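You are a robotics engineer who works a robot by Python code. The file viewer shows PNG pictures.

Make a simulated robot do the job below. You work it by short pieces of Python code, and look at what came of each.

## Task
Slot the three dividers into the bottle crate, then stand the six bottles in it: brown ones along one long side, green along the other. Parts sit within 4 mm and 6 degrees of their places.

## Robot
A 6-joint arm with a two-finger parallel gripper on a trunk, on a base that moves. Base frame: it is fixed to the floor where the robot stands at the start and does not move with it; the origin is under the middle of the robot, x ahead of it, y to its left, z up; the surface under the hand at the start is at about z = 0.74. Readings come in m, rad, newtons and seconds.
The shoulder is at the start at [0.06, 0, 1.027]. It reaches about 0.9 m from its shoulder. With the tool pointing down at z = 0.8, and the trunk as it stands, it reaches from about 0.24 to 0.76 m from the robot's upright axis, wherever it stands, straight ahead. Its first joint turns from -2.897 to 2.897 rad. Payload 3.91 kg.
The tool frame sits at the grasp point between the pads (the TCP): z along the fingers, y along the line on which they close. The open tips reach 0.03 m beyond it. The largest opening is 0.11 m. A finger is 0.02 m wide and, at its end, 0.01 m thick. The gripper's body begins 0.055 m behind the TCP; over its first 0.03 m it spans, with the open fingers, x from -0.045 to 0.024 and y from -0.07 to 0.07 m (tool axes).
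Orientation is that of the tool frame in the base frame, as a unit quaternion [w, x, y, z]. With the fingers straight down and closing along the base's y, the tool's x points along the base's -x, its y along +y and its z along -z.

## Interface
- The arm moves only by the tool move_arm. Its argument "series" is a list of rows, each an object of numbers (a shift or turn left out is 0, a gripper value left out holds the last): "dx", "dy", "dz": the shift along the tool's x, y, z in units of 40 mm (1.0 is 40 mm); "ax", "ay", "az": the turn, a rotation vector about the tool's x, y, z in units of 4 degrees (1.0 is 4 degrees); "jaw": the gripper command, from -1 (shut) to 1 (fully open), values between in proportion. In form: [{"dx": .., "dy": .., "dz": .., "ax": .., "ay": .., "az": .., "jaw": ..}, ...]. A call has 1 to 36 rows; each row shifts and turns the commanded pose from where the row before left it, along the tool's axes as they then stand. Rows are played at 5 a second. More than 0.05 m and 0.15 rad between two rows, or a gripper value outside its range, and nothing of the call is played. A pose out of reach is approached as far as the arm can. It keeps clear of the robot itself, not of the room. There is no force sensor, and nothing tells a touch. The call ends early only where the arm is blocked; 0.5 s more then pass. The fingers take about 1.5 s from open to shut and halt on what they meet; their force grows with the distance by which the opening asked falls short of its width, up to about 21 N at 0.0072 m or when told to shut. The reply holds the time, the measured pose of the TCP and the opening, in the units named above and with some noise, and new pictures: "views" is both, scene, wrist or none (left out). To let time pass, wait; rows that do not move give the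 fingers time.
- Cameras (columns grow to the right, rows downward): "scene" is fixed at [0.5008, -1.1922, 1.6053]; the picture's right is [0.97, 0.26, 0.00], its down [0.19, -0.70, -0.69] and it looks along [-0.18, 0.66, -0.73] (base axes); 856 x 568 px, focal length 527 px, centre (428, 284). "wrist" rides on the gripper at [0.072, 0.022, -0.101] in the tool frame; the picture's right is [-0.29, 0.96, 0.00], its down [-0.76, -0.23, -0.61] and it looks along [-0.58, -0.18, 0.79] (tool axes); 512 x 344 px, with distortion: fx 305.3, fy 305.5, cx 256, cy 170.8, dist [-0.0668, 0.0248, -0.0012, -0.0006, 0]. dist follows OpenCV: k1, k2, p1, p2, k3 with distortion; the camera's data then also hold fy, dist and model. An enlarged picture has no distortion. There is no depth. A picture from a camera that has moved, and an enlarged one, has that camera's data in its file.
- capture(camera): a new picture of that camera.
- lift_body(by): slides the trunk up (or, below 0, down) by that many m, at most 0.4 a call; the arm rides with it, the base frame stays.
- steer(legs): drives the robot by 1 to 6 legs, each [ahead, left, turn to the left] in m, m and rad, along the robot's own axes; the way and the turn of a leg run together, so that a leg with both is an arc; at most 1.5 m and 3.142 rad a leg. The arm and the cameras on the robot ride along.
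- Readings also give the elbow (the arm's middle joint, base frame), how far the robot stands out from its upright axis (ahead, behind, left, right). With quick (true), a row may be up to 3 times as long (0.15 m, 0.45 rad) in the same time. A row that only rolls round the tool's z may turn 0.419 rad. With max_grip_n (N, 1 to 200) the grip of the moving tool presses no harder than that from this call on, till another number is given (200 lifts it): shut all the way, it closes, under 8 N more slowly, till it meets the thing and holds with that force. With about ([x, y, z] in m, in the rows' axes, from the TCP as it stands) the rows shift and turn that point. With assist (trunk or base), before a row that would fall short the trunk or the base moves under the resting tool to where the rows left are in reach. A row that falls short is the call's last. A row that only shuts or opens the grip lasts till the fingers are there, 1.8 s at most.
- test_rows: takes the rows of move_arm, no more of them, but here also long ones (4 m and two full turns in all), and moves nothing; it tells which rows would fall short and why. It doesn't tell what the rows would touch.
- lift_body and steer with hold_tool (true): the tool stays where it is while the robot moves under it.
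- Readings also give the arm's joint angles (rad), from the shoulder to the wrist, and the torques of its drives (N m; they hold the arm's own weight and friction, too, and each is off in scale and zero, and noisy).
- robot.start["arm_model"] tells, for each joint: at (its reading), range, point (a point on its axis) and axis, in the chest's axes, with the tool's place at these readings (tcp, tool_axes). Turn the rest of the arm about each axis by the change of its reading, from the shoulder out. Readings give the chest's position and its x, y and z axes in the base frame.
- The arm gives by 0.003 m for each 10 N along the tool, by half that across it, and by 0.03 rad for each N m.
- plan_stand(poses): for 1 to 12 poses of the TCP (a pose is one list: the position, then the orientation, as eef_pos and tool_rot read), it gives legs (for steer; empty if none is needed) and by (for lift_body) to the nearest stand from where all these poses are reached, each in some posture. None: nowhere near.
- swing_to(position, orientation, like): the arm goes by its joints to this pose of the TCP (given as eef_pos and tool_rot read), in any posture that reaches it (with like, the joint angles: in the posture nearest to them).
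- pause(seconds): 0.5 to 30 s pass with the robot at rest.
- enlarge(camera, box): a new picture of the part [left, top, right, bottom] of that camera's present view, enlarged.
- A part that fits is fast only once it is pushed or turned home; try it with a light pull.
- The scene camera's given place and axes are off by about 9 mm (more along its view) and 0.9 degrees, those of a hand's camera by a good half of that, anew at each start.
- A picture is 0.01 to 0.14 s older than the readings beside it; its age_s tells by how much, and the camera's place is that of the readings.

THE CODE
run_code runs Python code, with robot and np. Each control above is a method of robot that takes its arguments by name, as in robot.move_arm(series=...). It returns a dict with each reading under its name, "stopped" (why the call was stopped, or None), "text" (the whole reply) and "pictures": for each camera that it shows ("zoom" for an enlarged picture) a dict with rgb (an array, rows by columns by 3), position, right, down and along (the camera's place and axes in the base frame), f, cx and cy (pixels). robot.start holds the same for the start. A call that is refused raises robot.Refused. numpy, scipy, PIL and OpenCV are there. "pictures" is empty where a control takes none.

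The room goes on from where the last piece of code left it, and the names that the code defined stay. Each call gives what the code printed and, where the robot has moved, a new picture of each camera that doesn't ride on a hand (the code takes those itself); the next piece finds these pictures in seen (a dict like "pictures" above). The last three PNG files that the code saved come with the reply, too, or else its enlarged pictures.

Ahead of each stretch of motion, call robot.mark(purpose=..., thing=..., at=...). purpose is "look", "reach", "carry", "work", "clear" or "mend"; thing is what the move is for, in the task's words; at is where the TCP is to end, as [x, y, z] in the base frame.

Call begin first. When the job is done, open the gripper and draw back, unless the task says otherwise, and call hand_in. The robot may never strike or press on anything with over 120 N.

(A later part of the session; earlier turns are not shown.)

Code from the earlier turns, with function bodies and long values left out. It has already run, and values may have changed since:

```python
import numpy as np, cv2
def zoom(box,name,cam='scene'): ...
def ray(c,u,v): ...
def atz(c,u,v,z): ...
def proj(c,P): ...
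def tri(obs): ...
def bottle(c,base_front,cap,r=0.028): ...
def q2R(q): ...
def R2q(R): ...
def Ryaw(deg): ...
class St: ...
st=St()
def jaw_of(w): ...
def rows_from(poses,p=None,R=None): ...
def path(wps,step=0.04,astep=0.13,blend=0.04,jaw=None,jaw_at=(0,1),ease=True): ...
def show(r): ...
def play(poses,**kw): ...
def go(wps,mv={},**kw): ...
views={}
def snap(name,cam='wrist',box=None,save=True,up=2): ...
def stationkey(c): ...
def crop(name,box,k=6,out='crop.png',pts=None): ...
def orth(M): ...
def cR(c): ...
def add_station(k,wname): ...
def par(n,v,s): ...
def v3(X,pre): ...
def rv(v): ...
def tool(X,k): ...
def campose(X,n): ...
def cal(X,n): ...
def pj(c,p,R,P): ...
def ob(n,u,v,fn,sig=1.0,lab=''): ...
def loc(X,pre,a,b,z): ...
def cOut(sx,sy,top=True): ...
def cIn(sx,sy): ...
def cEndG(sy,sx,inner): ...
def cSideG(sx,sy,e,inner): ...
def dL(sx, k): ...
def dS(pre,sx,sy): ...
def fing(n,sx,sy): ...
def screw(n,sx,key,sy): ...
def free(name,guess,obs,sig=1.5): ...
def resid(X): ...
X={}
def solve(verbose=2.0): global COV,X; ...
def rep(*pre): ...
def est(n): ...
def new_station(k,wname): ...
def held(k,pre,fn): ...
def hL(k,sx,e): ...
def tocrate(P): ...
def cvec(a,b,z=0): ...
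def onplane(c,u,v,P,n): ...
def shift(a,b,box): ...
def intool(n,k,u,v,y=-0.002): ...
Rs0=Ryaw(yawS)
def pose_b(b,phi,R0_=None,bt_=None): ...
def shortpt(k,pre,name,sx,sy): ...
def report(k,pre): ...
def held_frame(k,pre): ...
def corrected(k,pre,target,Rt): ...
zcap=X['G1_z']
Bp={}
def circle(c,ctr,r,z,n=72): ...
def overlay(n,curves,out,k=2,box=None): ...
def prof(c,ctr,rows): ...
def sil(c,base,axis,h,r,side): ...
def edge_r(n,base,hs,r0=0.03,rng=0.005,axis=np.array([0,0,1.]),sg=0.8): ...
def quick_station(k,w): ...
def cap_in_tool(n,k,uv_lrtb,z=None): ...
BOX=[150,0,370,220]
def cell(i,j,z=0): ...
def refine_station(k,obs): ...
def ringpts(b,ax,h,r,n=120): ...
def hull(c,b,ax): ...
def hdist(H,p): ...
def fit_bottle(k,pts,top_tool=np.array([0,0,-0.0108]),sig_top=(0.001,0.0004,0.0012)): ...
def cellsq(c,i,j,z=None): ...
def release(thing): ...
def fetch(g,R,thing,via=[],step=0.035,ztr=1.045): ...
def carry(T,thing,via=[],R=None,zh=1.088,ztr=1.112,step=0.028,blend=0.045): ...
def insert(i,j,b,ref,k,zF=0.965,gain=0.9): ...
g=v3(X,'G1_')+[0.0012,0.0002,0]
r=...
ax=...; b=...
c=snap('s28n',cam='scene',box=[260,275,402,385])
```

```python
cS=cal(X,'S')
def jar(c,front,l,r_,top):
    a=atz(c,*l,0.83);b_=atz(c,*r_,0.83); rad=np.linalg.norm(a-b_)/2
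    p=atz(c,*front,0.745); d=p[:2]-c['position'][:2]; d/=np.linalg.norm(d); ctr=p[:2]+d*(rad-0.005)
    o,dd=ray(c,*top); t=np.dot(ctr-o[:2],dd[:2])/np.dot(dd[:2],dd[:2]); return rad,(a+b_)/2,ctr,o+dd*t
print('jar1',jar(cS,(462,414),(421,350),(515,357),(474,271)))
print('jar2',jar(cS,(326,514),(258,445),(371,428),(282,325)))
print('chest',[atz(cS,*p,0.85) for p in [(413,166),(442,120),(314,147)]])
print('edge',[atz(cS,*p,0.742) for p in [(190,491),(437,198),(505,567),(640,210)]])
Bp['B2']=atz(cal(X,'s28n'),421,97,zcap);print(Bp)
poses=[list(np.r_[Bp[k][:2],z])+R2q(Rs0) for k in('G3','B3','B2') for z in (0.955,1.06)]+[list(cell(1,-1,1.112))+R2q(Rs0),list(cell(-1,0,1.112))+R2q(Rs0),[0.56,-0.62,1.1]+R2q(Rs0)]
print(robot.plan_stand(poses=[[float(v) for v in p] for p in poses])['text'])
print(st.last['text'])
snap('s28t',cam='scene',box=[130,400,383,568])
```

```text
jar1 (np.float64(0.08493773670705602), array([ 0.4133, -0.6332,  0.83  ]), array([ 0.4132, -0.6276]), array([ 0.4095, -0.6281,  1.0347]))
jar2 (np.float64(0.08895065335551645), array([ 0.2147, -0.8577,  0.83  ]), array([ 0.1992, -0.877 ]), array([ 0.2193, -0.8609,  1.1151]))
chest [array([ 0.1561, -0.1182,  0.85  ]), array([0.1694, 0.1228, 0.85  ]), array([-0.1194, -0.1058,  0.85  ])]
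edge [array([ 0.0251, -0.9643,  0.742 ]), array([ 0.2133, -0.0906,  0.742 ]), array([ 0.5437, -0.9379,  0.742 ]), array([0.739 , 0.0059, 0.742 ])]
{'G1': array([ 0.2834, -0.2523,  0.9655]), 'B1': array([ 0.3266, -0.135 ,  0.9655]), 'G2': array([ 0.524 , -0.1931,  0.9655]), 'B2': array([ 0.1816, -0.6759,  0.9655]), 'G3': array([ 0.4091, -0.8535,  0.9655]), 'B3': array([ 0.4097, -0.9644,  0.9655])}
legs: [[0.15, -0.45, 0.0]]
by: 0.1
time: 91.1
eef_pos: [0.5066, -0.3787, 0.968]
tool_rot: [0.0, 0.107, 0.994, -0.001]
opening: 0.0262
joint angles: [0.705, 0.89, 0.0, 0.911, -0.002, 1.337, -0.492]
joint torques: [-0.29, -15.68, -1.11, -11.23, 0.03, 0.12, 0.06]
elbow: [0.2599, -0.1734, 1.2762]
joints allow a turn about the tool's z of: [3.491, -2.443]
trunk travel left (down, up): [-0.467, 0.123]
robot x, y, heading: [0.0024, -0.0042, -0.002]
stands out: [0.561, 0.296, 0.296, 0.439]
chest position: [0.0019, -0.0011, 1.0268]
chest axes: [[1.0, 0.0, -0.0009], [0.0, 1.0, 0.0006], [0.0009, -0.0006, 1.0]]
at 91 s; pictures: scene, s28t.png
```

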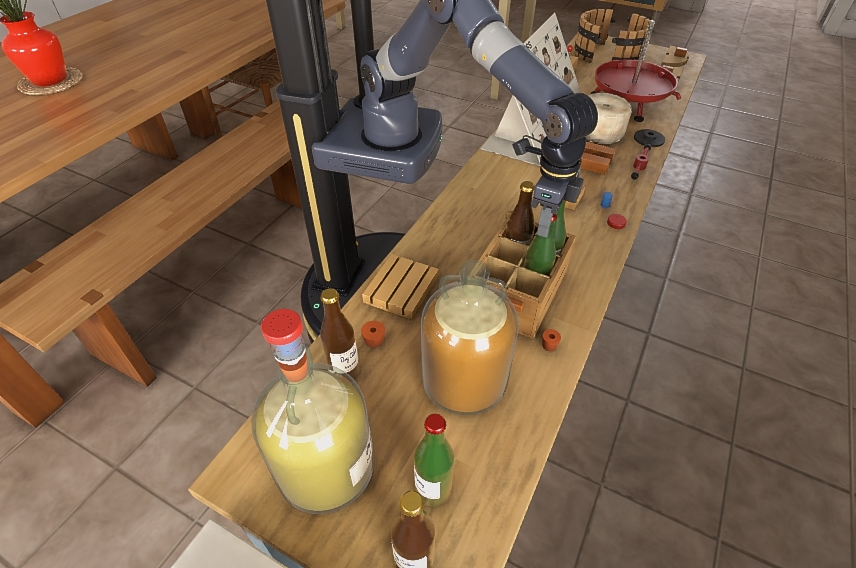

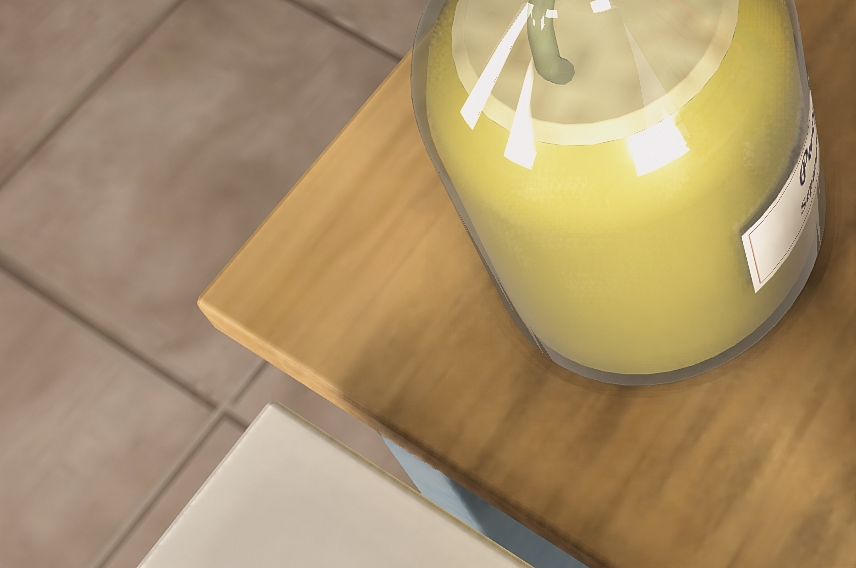

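```python
robot.mark(purpose='clear',thing='green bottle',at=(st.p+[0,0,0.165]).tolist())
p=st.p+[0,0,0.002]
r=play([(p,st.R,jaw_of(0.034)),(p,st.R,jaw_of(0.05))]+[(p+[0,0,z],st.R,None) for z in (0.008,0.025,0.042,0.052)])
r=robot.lift_body(by=0.11); st.last=r; st.p=st.p+[0,0,0.11]; show(r)
assert not r['stopped'] and r['eef_pos'][2]>1.115
robot.mark(purpose='reach',thing='green bottle',at=[float(Bp['G3'][0]),float(Bp['G3'][1]),0.955])
r=robot.steer(legs=[[-0.095,-0.51,0.0]]); st.last=r
print(r['text'])
snap('w29');snap('s29',cam='scene',box=[330,280,650,492])
```

```text
t 92.9 stop None pos [0.5057, -0.3797, 1.0198] err mm [-0.3 -0.3  0.3] rot err deg [-0.1   0.13 -0.16] open 0.05
  q [0.703, 0.848, 0.0, 0.831, -0.002, 1.464, -0.492] tau [0.36, -14.88, -1.18, -9.49, 0.1, 0.05, 0.0]
t 94.8 stop None pos [0.5055, -0.3795, 1.1283] err mm [-0.5 -0.1 -1.2] rot err deg [-0.1   0.13 -0.16] open 0.05
  q [0.705, 0.848, 0.0, 0.831, -0.002, 1.463, -0.492] tau [-0.03, -14.79, -1.2, -10.14, 0.1, 0.04, 0.03]
time: 97.9
eef_pos: [0.4128, -0.8845, 1.1283]
tool_rot: [-0.002, 0.105, 0.995, -0.001]
opening: 0.05
joint angles: [0.703, 0.848, 0.0, 0.827, -0.002, 1.466, -0.492]
joint torques: [0.35, -14.14, -1.16, -10.14, 0.06, 0.0, 0.03]
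elbow: [0.1614, -0.6722, 1.4003]
trunk travel left (down, up): [-0.577, 0.013]
robot x, y, heading: [-0.0912, -0.5046, 0.005]
stands out: [0.561, 0.296, 0.296, 0.438]
chest position: [-0.0924, -0.5084, 1.1369]
chest axes: [[1.0, 0.0032, -0.0008], [-0.0032, 1.0, 0.0003], [0.0008, -0.0002, 1.0]]
at 98 s; pictures: scene, w29.png, s29.png
```

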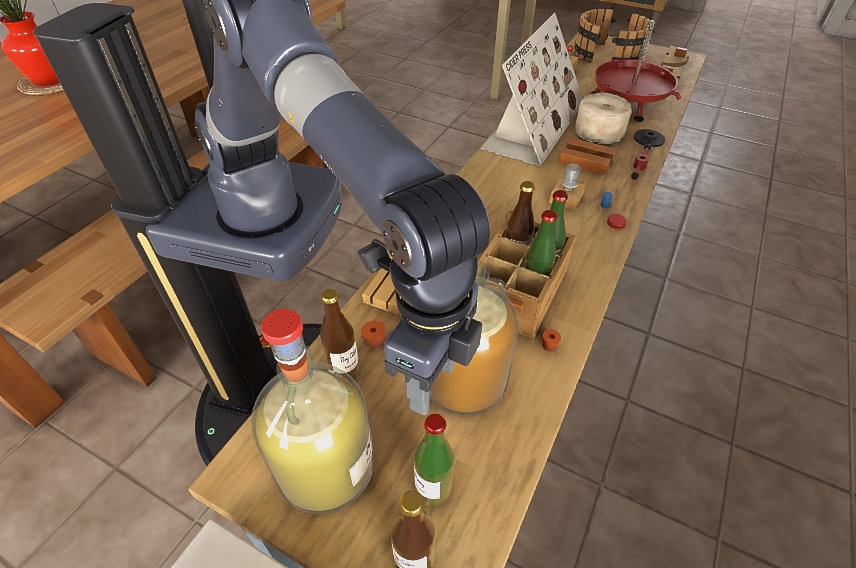

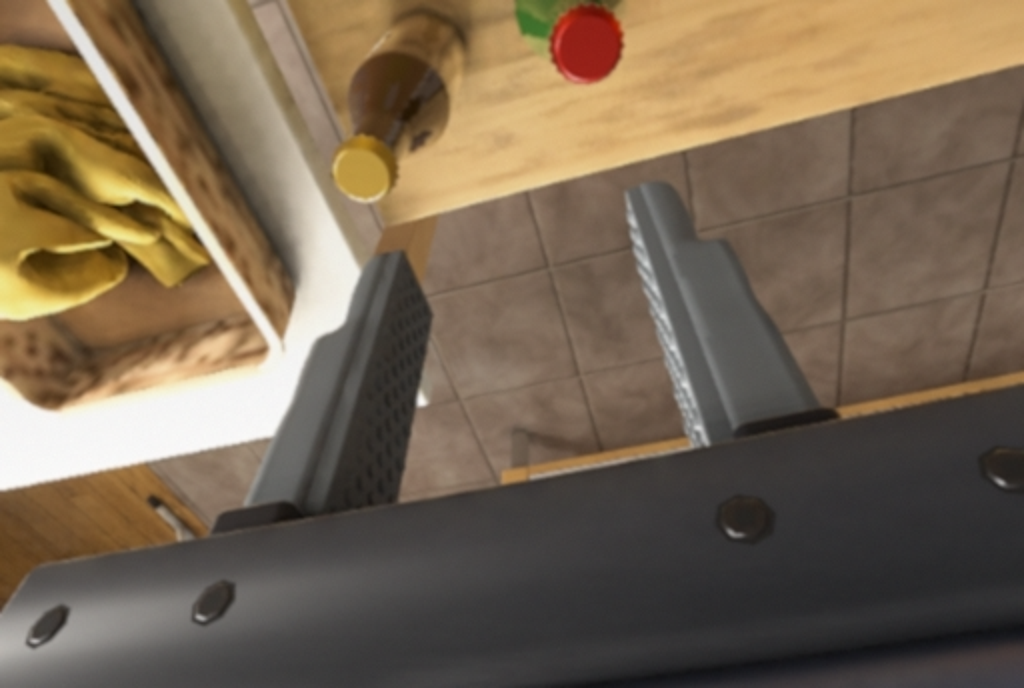

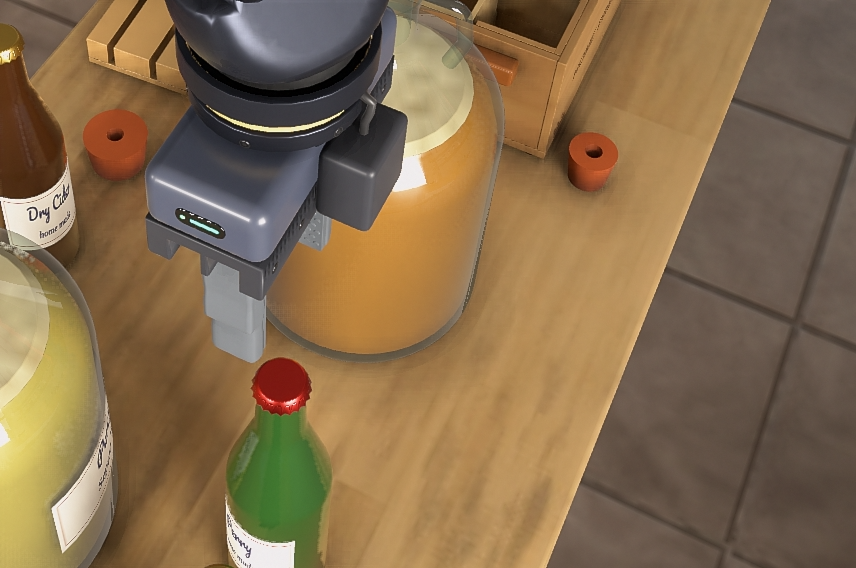

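```python
snap('w29c',box=[150,0,330,121])
quick_station(29,'w29')
p,R=tool(X,29); print(p,est('w29'))
c=cal(X,'w29')
print('G3',atz(c,586/2,49/2,zcap),Bp['G3']);print('B3',atz(c,363/2,173/2,zcap),Bp['B3'])
```

```text
[ 0.4124 -0.8848  1.1289] ('eef', array([ -93.2, -505.1,   -1.2]), 'cam', array([ -94.1, -505.8,   -0. ]))
G3 [ 0.409  -0.8544  0.9655] [ 0.4091 -0.8535  0.9655]
B3 [ 0.4089 -0.9628  0.9655] [ 0.4097 -0.9644  0.9655]
at 98 s; pictures: w29c.png
```

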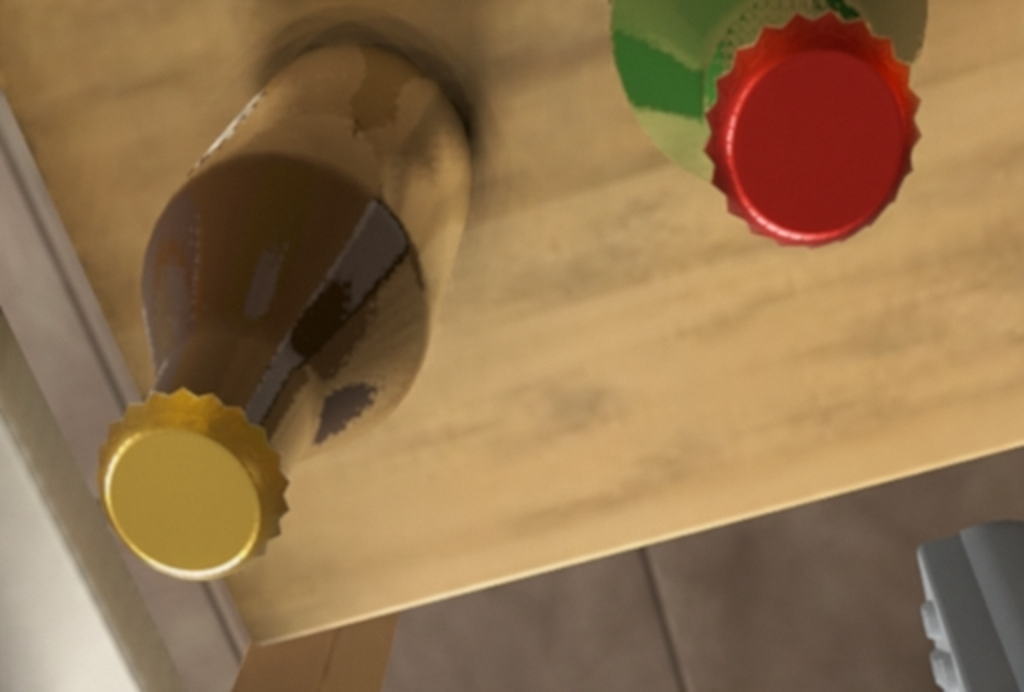

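```python
st.p=p+np.array([0.0005,0.0001,0.0005]); st.R=rv([0,0,-0.0032])@st.R
g=np.array([0.4095,-0.8540,0.955])
pl=path([(g+[0,0,0.075],Rs0),(g,None)],step=0.03,blend=0.03)
r=play(pl+[(g,Rs0,None),(g,Rs0,-1.0)])
snap('w30c',box=BOX);print(est('w30c'))
assert 0.024<r['opening']<0.030 and not r['stopped']
T=cell(1,-1)+[0,0.0005,0]
robot.mark(purpose='carry',thing='green bottle',at=[T[0],T[1],0.965])
pl=path([(g+[0,0,0.07],None),([0.55,-0.735,1.09],None),([0.572,-0.60,1.115],None),(np.r_[T[:2],1.115],None),(np.r_[T[:2],1.088],None)],step=0.03,blend=0.05)
P_=np.array([q[0] for q in pl]); print(len(pl),'jar clearance',np.linalg.norm(P_[:,:2]-[0.412,-0.63],axis=1).min()-0.115)
t=robot.test_rows(series=rows_from(pl))['text']; assert t.startswith('every row'),t
r=play(pl)
snap('w31',save=False);print(est('w31'));snap('w31c',box=BOX);snap('s31b',cam='scene',box=[450,175,670,321])
```

```text
t 101.2 stop None pos [0.4101, -0.8554, 0.9564] err mm [ 0.6 -1.4  1.4] rot err deg [0.04 0.34 0.08] open 0.0262
  q [0.667, 1.0, 0.0, 1.108, -0.002, 1.038, -0.452] tau [-0.3, -14.24, -1.12, -8.07, 0.03, -0.38, 0.07]
('eef', array([ 0.6, -1.4,  1.4]), 'cam', array([-0.8, -0.7,  0.7]))
23 jar clearance 0.03811133367912485
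t 106.9 stop None pos [0.4911, -0.4447, 1.0888] err mm [-1.6  1.1  0.8] rot err deg [0.02 0.23 0.19] open 0.0262
  q [-0.113, 0.726, 0.0, 1.168, 0.0, 1.251, 0.326] tau [0.39, -15.25, -1.04, -11.0, 0.12, -0.05, 0.0]
('eef', array([-1.6,  1.1,  0.8]), 'cam', array([-1.4,  0.6,  0.4]))
at 107 s; pictures: scene, w30c.png, w31c.png, s31b.png
```

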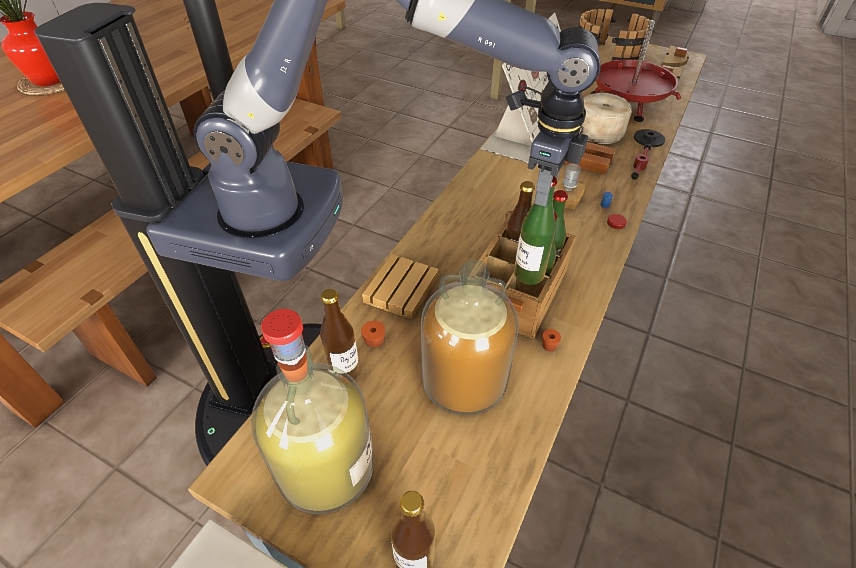

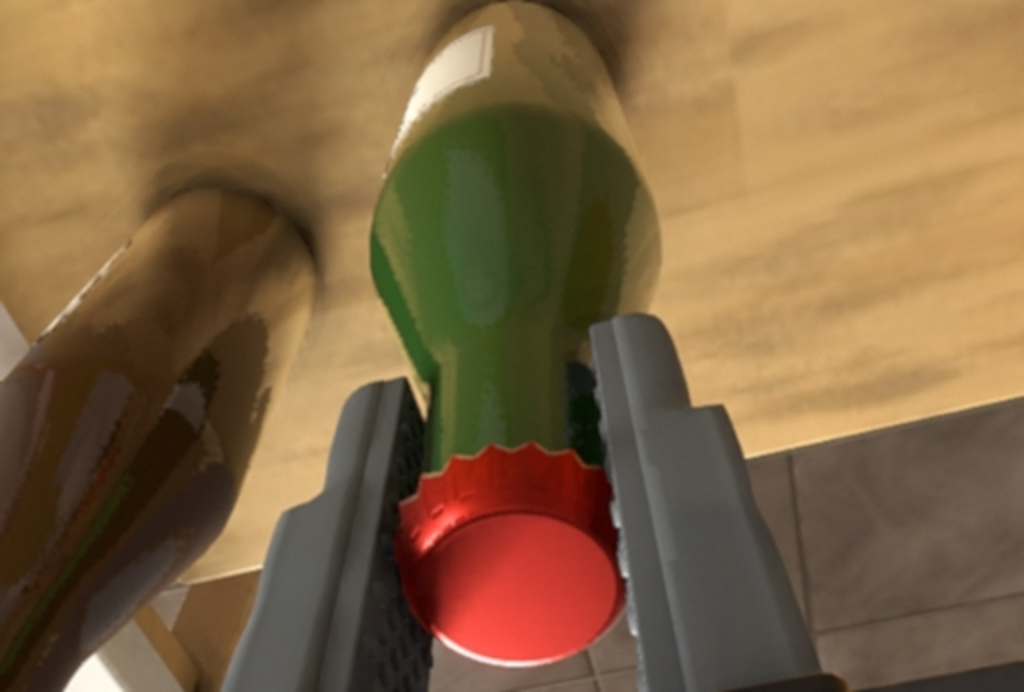

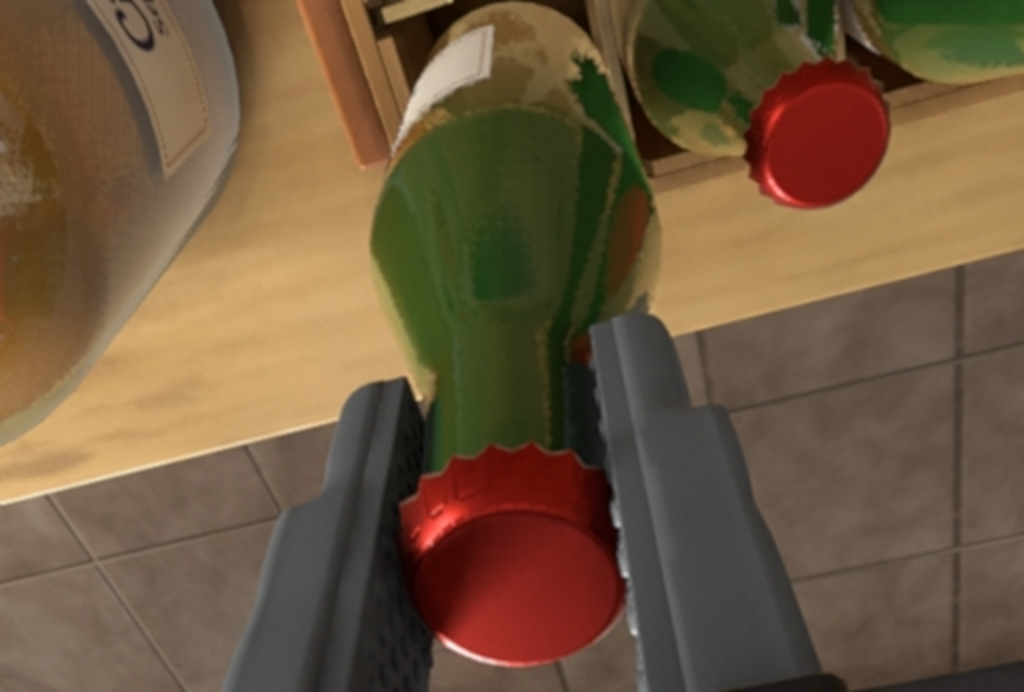

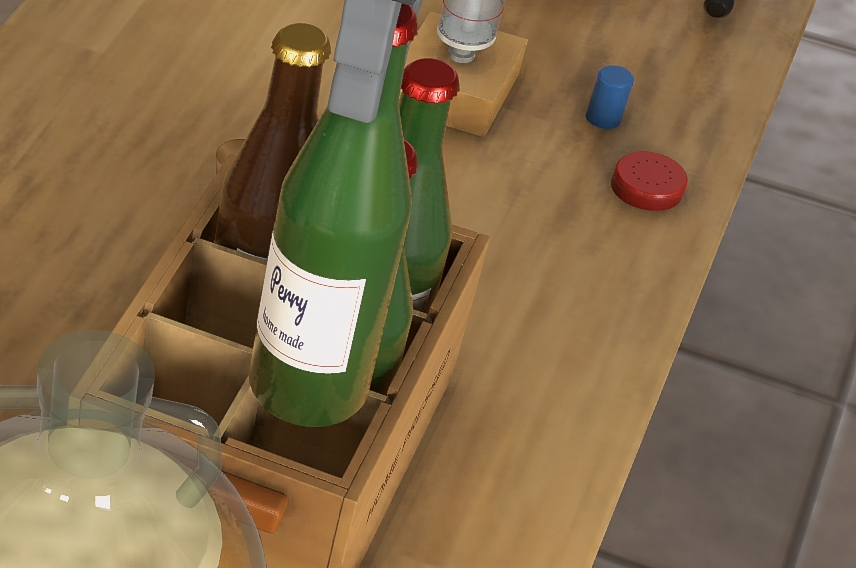

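```python
quick_station(31,'w31')
refine_station(31,[('w31c',376,42,cEndG(-1,1,0)),('w31c',391,37,cEndG(-1,1,1)),('w31c',365,10,cEndG(-1,-1,0)),('w31c',654,177,cSideG(1,-1,1,0)),('w31c',653,163,cSideG(1,-1,1,1))])
b,ax=fit_bottle(31,{'w31c':[(513,1),(465,15),(438,42),(560,11),(592,42),(371,245),(661,245),(406,115)],'s31b':[(308,426),(272,415),(250,383),(343,421),(364,402),(259,318),(273,235),(410,205),(398,270),(380,342)]})
c=cal(X,'w31c');overlay('w31c',[hull(c,b,ax),cellsq(c,1,1),cellsq(c,1,0),cellsq(c,1,-1)],'ov1.png',k=3,box=(100,0,480,200))
c=cal(X,'s31b');overlay('s31b',[hull(c,b,ax),cellsq(c,1,-1),cellsq(c,-1,-1)],'ov2.png',k=3,box=(170,180,440,500))
```

```text
station 31 [-1.   0.  -0.1  0.   0.6 -0.1] res [ 0.4  0.6  0.3  0.7 -0.7 -3.2  0.3  0.  -0.5 -0.2]
res [ 0.4  0.7  0.1  0.9 -0.2 -0.  -0.3  0.8 -0.2  0.7 -1.   0.1 -0.4 -1.  -0.6 -0.4  1.3  0.2]
top off [-1.2 -0.1  1.3] foot (crate mm) [ 32.6 -67.3  19.1] lean deg [-0.   -0.01]
at 107 s; pictures: ov1.png, ov2.png
```

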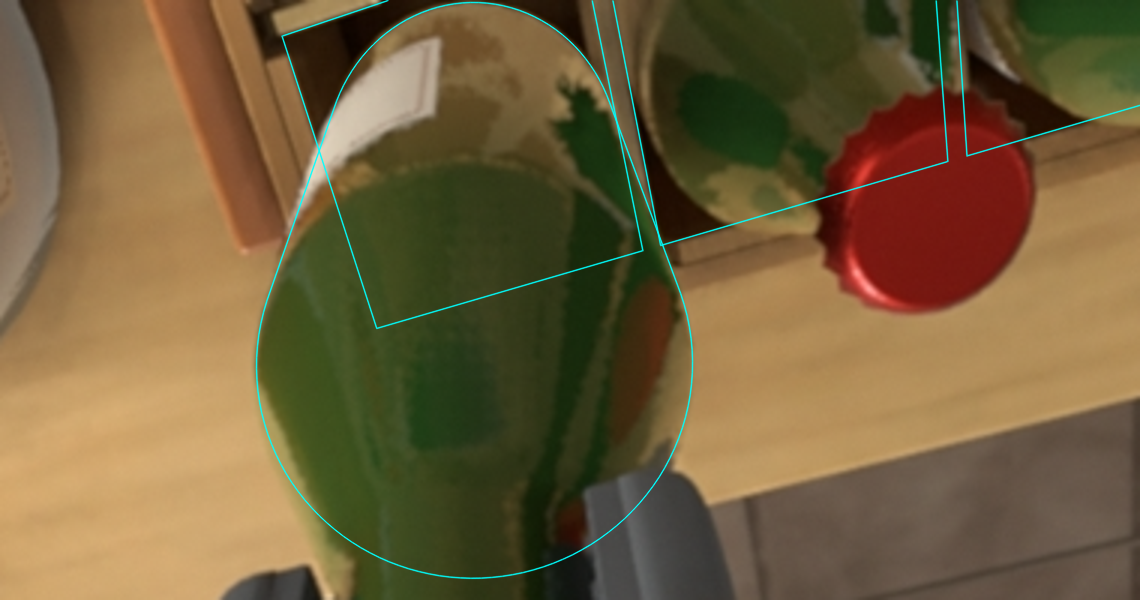

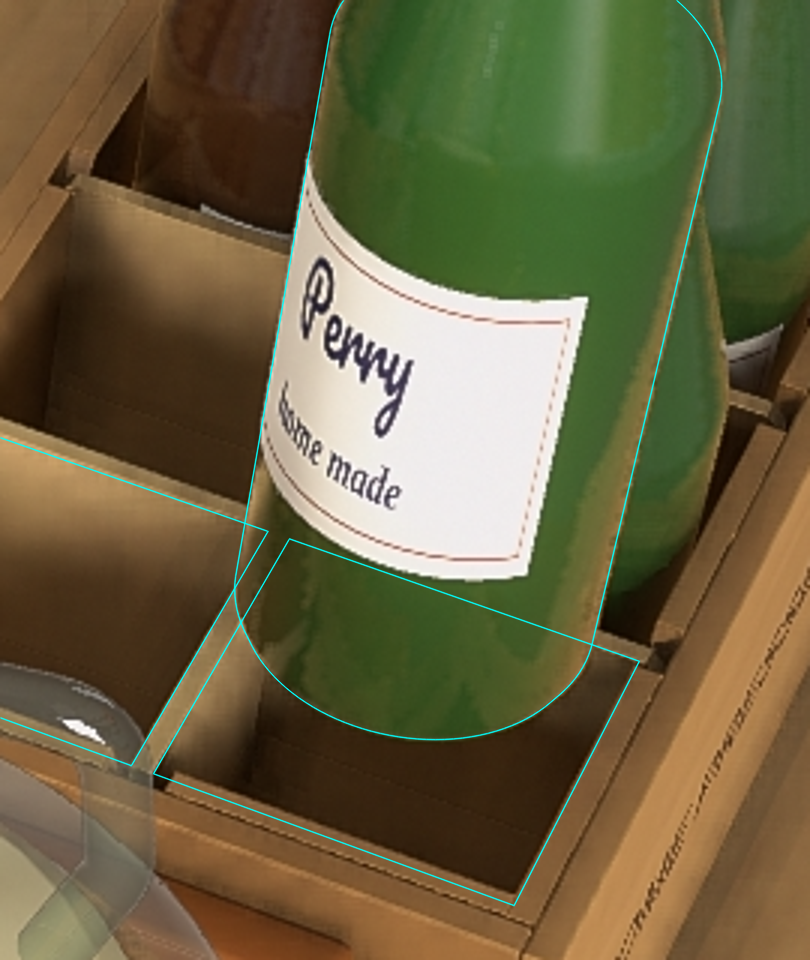

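```python
insert(1,-1,b,'w31c',32,zF=0.9655)
snap('s32b',cam='scene',box=[450,175,670,321])
```

```text
t 108.6 stop None pos [0.4916, -0.4455, 1.0543] err mm [-2.2  1.3 -1.6] rot err deg [0.02 0.23 0.19] open 0.0262
  q [-0.112, 0.766, 0.0, 1.208, 0.0, 1.171, 0.325] tau [0.22, -14.97, -1.21, -10.93, 0.11, -0.13, 0.01]
mouth ('eef', array([-2.2,  1.3, -1.6]), 'cam', array([-2.9,  1. , -1.5])) (array([0.01, 0.02], dtype=float32), 0.997)
t 110.6 stop None pos [0.492, -0.4479, 0.9659] err mm [-1.8 -1.1  0.4] rot err deg [0.04 0.34 0.07] open 0.0262
  q [-0.108, 0.904, 0.0, 1.264, 0.003, 0.979, 0.319] tau [-0.01, -14.08, -1.18, -7.47, -0.05, -0.3, 0.09]
floor ('eef', array([-1.8, -1.1,  0.4]), 'cam', array([-2. , -0.7,  0.8])) (array([ 0.19, -0.05], dtype=float32), 0.987)
at 111 s; pictures: scene, w32e.png, s32b.png
```

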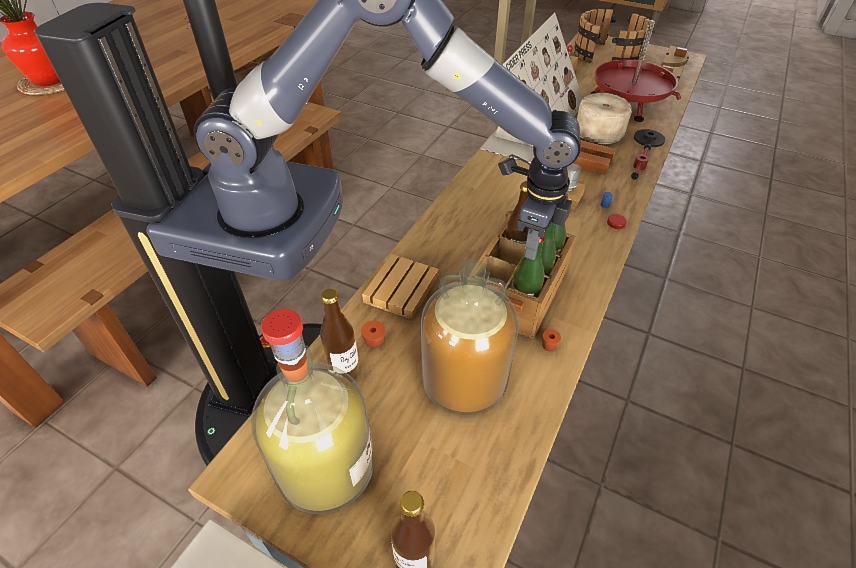

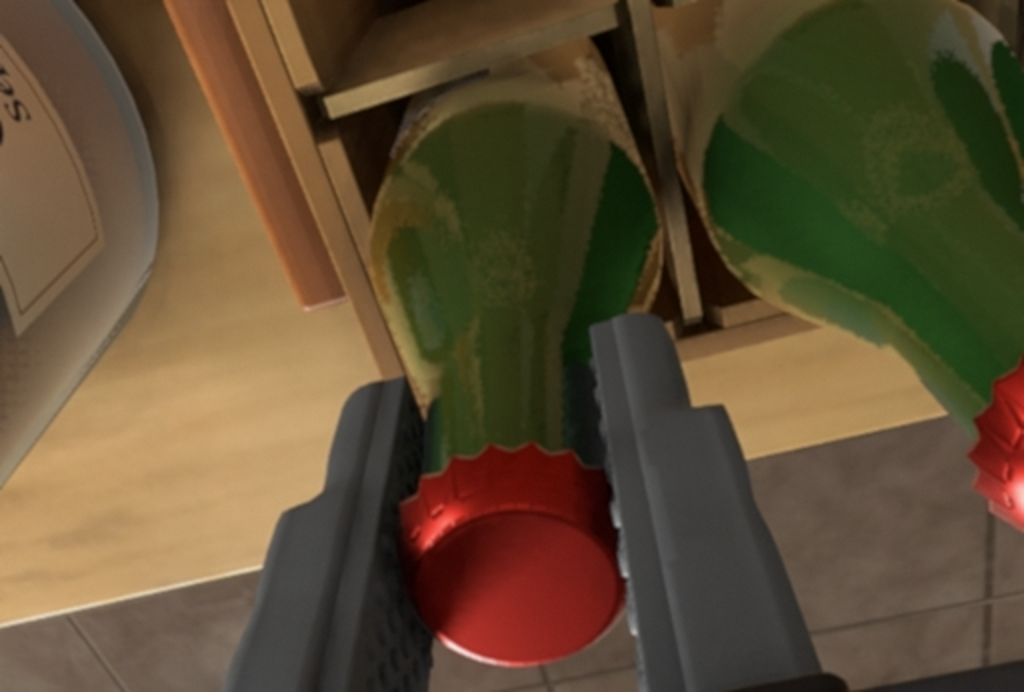

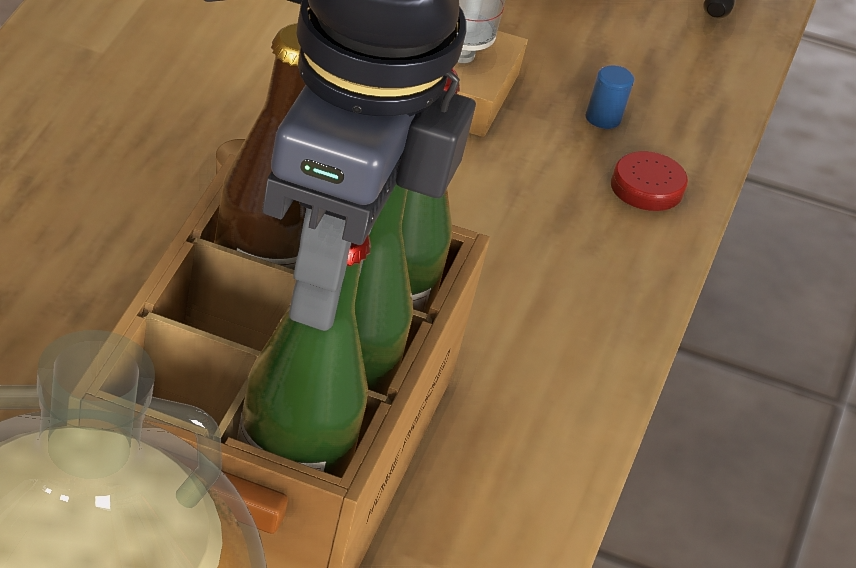

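```python
g=Bp['B2']+[0.001,0.0,0]; g[2]=0.955
print(robot.test_rows(series=rows_from([(np.r_[st.p[:2],1.045],Rs0,None),(np.array([0.30,-0.51,1.045]),Rs0,None),(np.r_[g[:2],1.045],Rs0,None),(g,Rs0,None)]))['text'])
release('green bottle')
r=fetch(g,Rs0,'brown bottle',via=[([0.30,-0.515,1.045],None)])
snap('w33c',box=BOX);print(est('w33c'));snap('s33',cam='scene',box=[240,230,480,390])
```

```text
every row is in reach
t 111.3 stop None pos [0.492, -0.4475, 0.966] err mm [-1.8 -0.7 -1.5] rot err deg [0.04 0.34 0.07] open 0.05
  q [-0.11, 0.904, 0.0, 1.262, 0.002, 0.979, 0.321] tau [-0.17, -14.06, -1.21, -7.21, 0.09, -0.1, 0.05]
t 116.8 stop None pos [0.1815, -0.6778, 0.9549] err mm [-1.1 -1.9 -0.1] rot err deg [0.05 0.46 0.07] open 0.0267
  q [0.668, 0.497, 0.0, 2.164, -0.01, 0.489, -0.447] tau [-0.25, -7.26, -1.13, -4.08, 0.07, -0.23, 0.05]
('eef', array([-1.1, -1.9, -0.1]), 'cam', array([-1.7, -1.4, -0.7]))
at 117 s; pictures: scene, w33c.png, s33.png
```

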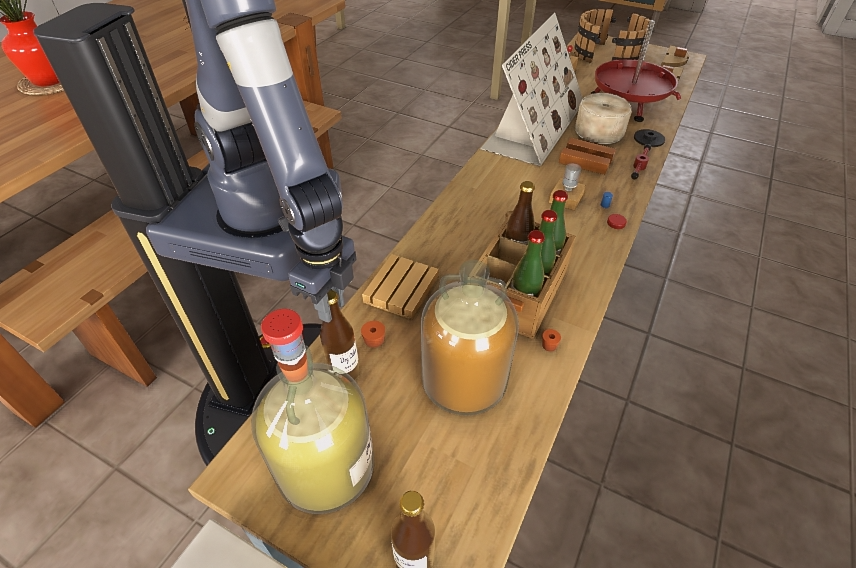

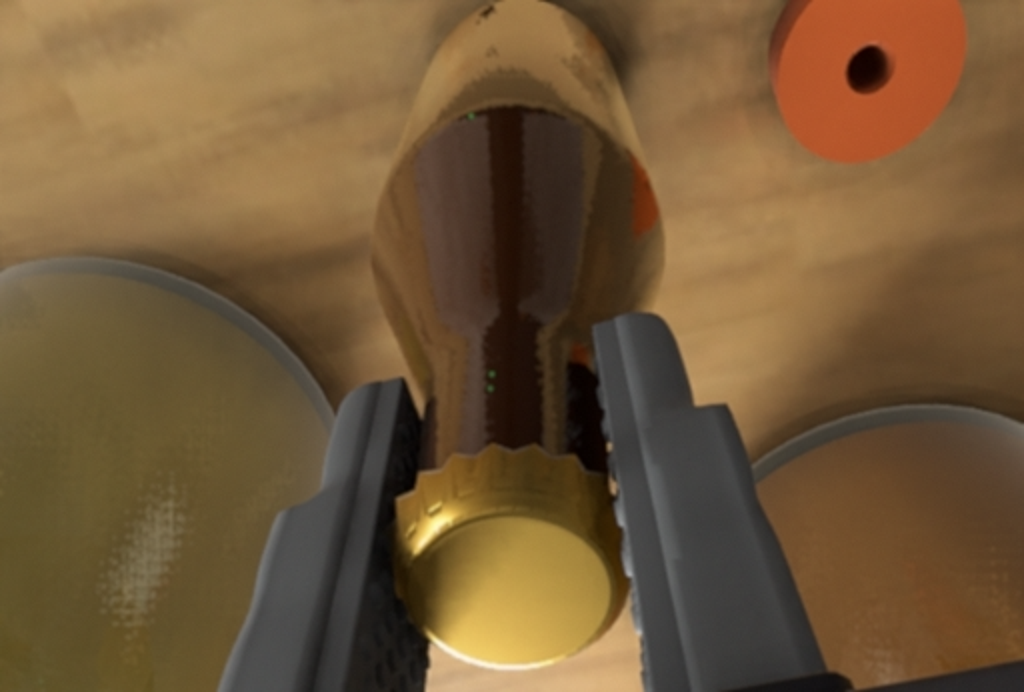

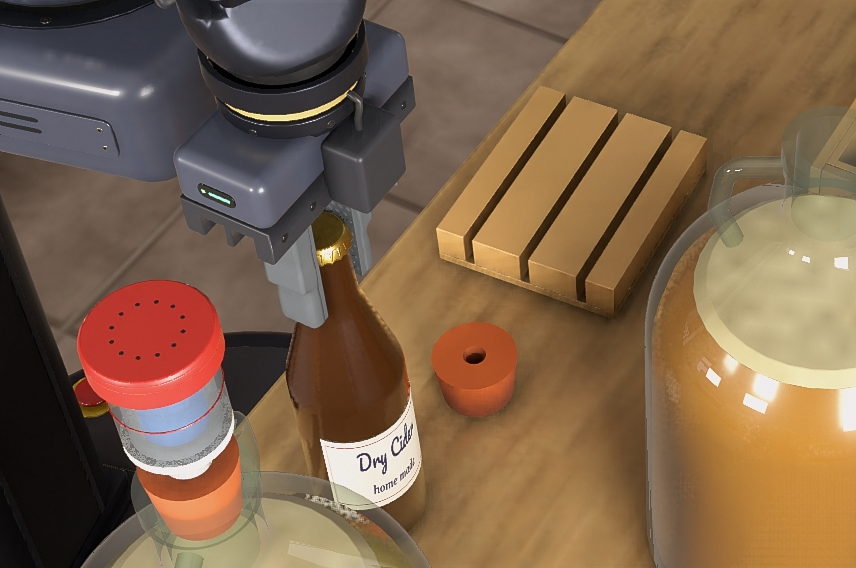

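```python
T=cell(-1,0)+[0.0015,0.0,0]
robot.mark(purpose='carry',thing='brown bottle',at=[T[0],T[1],0.965])
pl=path([(g+[0,0,0.11],None),([0.262,-0.50,1.113],None),(loc(X,'c_',-0.115,-0.015,1.113),None),(np.r_[T[:2],1.113],None),(np.r_[T[:2],1.088],None)],step=0.03,blend=0.045)
P_=np.array([q[0] for q in pl]); print(len(pl),'jar clearance',np.linalg.norm(P_[:,:2]-[0.412,-0.63],axis=1).min()-0.115)
t=robot.test_rows(series=rows_from(pl))['text']; assert t.startswith('every row'),t
r=play(pl)
snap('w34',save=False);print(est('w34'));snap('w34c',box=BOX);snap('s34b',cam='scene',box=[440,150,660,296])
```

```text
22 jar clearance 0.0756122026712044
t 122.2 stop None pos [0.4382, -0.3651, 1.0857] err mm [-3.8  0.3 -2.3] rot err deg [-0.23  0.02  0.31] open 0.0266
  q [-0.288, 0.637, 0.0, 1.325, -0.003, 1.18, 0.501] tau [0.2, -13.82, -1.05, -11.04, 0.11, -0.06, 0.02]
('eef', array([-3.8,  0.3, -2.3]), 'cam', array([-3.5,  0.6, -1.8]))
at 122 s; pictures: scene, w34c.png, s34b.png
```

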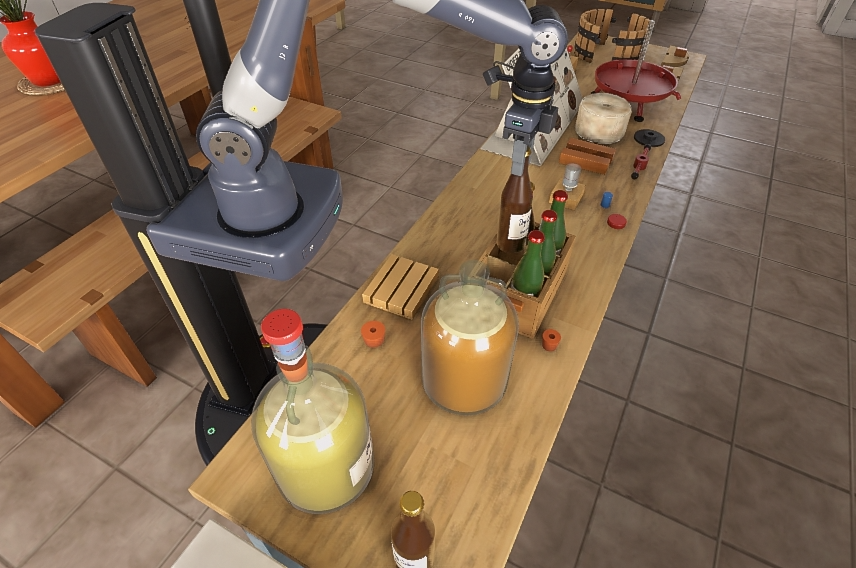

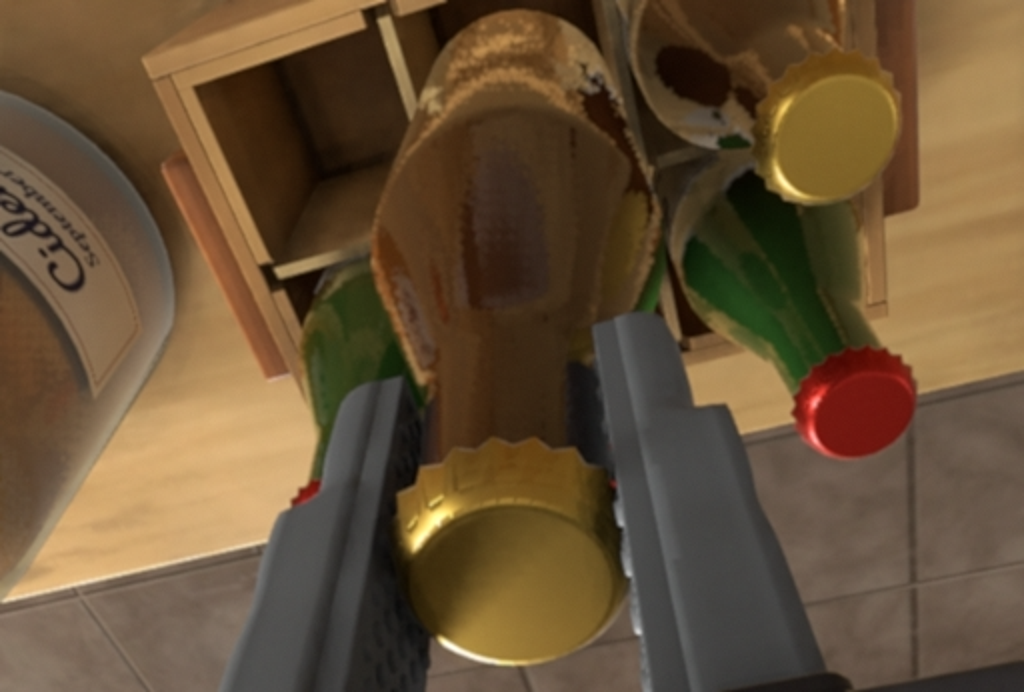

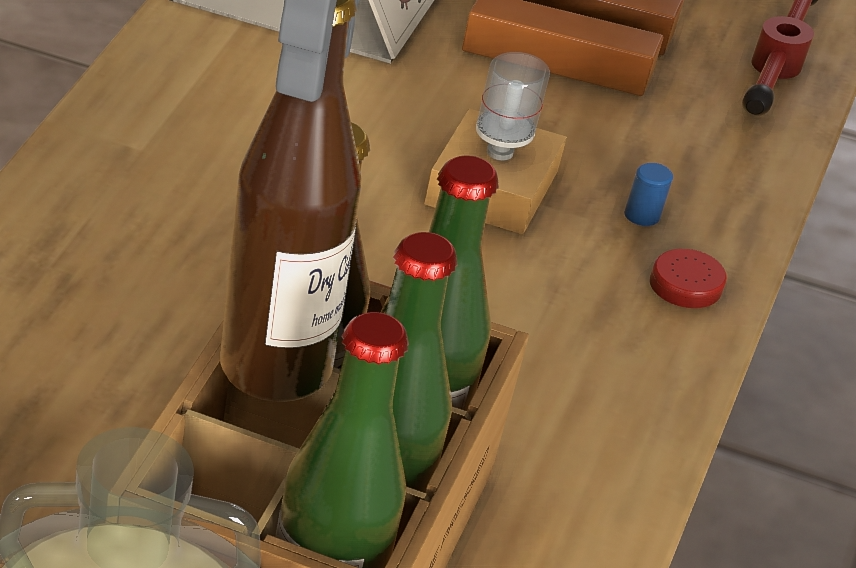

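```python
quick_station(34,'w34')
refine_station(34,[('w34c',142,58,cOut(-1,-1)),('w34c',194,86,cIn(-1,-1)),('w34c',889,314,cOut(1,1)),('w34c',362,11,cSideG(-1,-1,-1,0)),('w34c',366,28,cSideG(-1,-1,-1,1)),('w34c',396,16,cSideG(-1,-1,1,1)),('w34c',270,294,cEndG(-1,1,0)),('w34c',690,351,cSideG(1,1,1,0))])
b,ax=fit_bottle(34,{'w34c':[(518,10),(470,24),(442,50),(565,20),(598,50),(372,245),(664,240),(410,125)],'s34b':[(275,400),(240,390),(220,357),(310,394),(330,373),(227,300),(238,200),(361,185),(355,230),(338,325)]})
c=cal(X,'w34c');overlay('w34c',[hull(c,b,ax),cellsq(c,-1,1),cellsq(c,-1,0),cellsq(c,-1,-1)],'ov1.png',k=3,box=(60,0,440,200))
c=cal(X,'s34b');overlay('s34b',[hull(c,b,ax),cellsq(c,-1,-1),cellsq(c,-1,0)],'ov2.png',k=3,box=(150,160,420,480))
```

```text
station 34 [-0.3 -0.3 -0.2 -0.1  0.3 -0.5] res [ 0.1  0.7 -1.3 -0.  -1.2  1.3 -1.  -0.3 -0.  -0.2  2.3  0.   0.6 -0.6  0.8 -0.7]
res [-0.5 -0.1  0.   0.3  0.1  0.3 -0.6 -0.1 -0.4  0.5 -0.5 -0.3 -0.9 -1.4 -1.5 -0.7  0.4 -1.2]
top off [-0.5 -0.1 -0.7] foot (crate mm) [-31.9   0.1  18.3] lean deg [-1.02  0.1 ]
at 122 s; pictures: ov1.png, ov2.png
```

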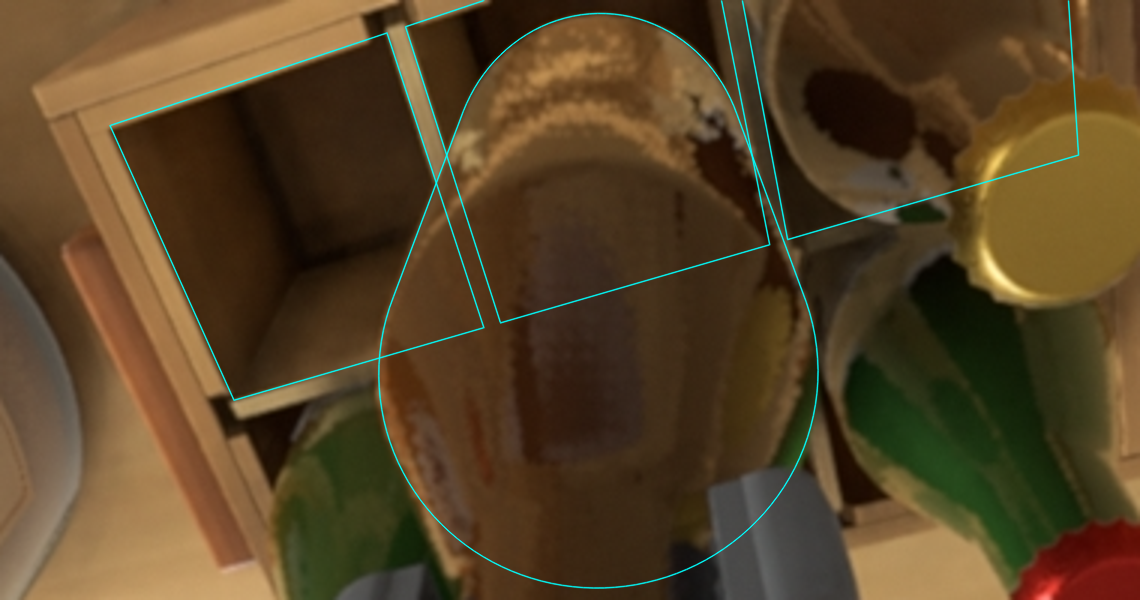

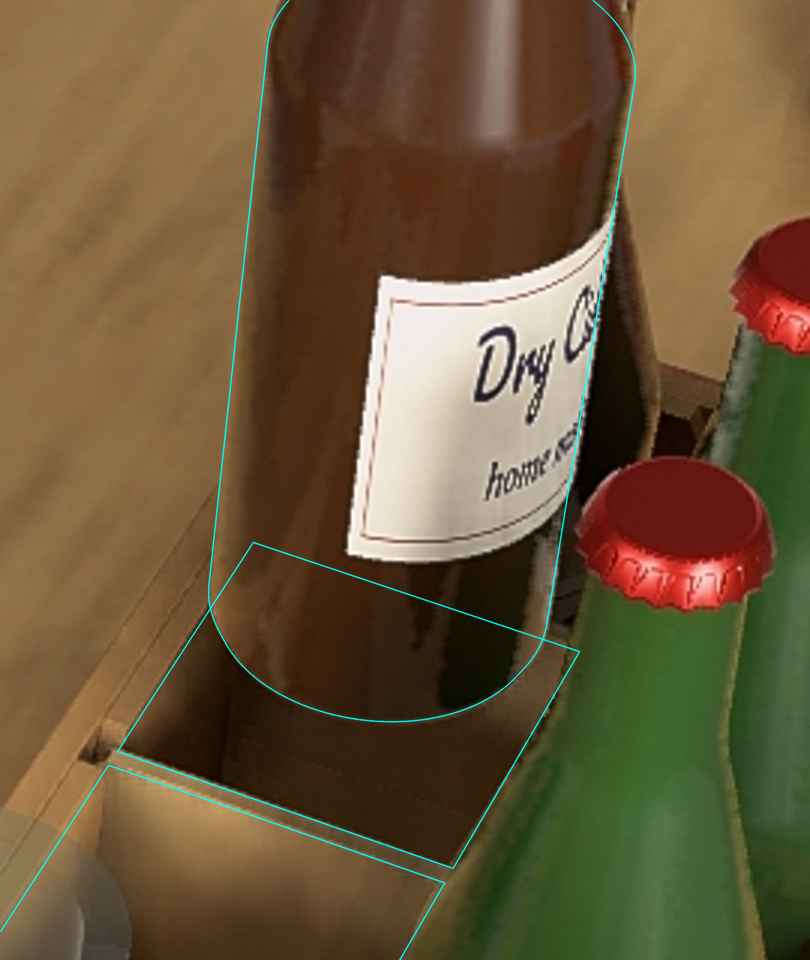

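```python
def insert2(i,j,b,ax,ref,k,zF=0.9655):
    w=np.cross(ax,[0,0,1.]); dR=rv(w*0.9) if np.linalg.norm(w)>0.008 else np.eye(3)
    R=dR@st.R; tgt=cell(i,j,X['c_top']); pR=tgt+dR@(st.p-b)
    h=b[2]-X['c_top']
    zs=[z for z in (0.04,0.03,0.022,0.014,0.009,0.004,-0.001,-0.007,-0.013) if z<h-0.002]
    r=play([(pR+[0,0,z],R,None) for z in zs])
    c=snap(f'w{k}c',box=BOX,save=False); e=est(f'w{k}c'); ez=(e[1][2]+e[3][2])/2
    sh=shift(views[ref]['rgb'],c['rgb'],(205,215,310,340)); print('mouth',e,sh)
    if r['stopped'] or ez>0.8 or np.abs(sh[0]).max()>1.5:
        print('CAUGHT?'); snap(f'w{k}c',box=BOX); return False
    pF=st.p.copy(); pF[2]=zF
    r=play(path([(pF+[0,0,0.007],None)],step=0.018)+[(pF+[0,0,0.003],st.R,None),(pF,st.R,None)])
    c=snap(f'w{k}e',box=BOX); print('floor',est(f'w{k}e'),shift(views[ref]['rgb'],c['rgb'],(205,215,310,340)))
    return True
insert2(-1,0,b,ax,'w34c',35,zF=0.9655)
snap('s35b',cam='scene',box=[440,160,660,306])
```

```text
t 124.0 stop None pos [0.4423, -0.3651, 1.0555] err mm [-1.2  0.3 -1.1] rot err deg [-0.33  0.03  0.2 ] open 0.0266
  q [-0.286, 0.693, 0.0, 1.335, 0.002, 1.129, 0.497] tau [0.21, -14.37, -1.19, -10.27, 0.14, 0.02, 0.0]
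mouth ('eef', array([-1.2,  0.3, -1.1]), 'cam', array([-3.6,  0.8, -1. ])) (array([ 0.04, -0.05], dtype=float32), 0.996)
t 126.3 stop None pos [0.44, -0.3665, 0.9646] err mm [-3.5 -1.1 -0.9] rot err deg [-0.21  0.13  0.31] open 0.0266
  q [-0.281, 0.841, 0.0, 1.395, 0.005, 0.923, 0.489] tau [0.11, -14.42, -1.19, -8.91, 0.05, -0.07, 0.07]
floor ('eef', array([-3.5, -1.1, -0.9]), 'cam', array([-3.2, -1.1,  0.9])) (array([0.05, 0.32], dtype=float32), 0.92)
at 126 s; pictures: scene, w35e.png, s35b.png
```

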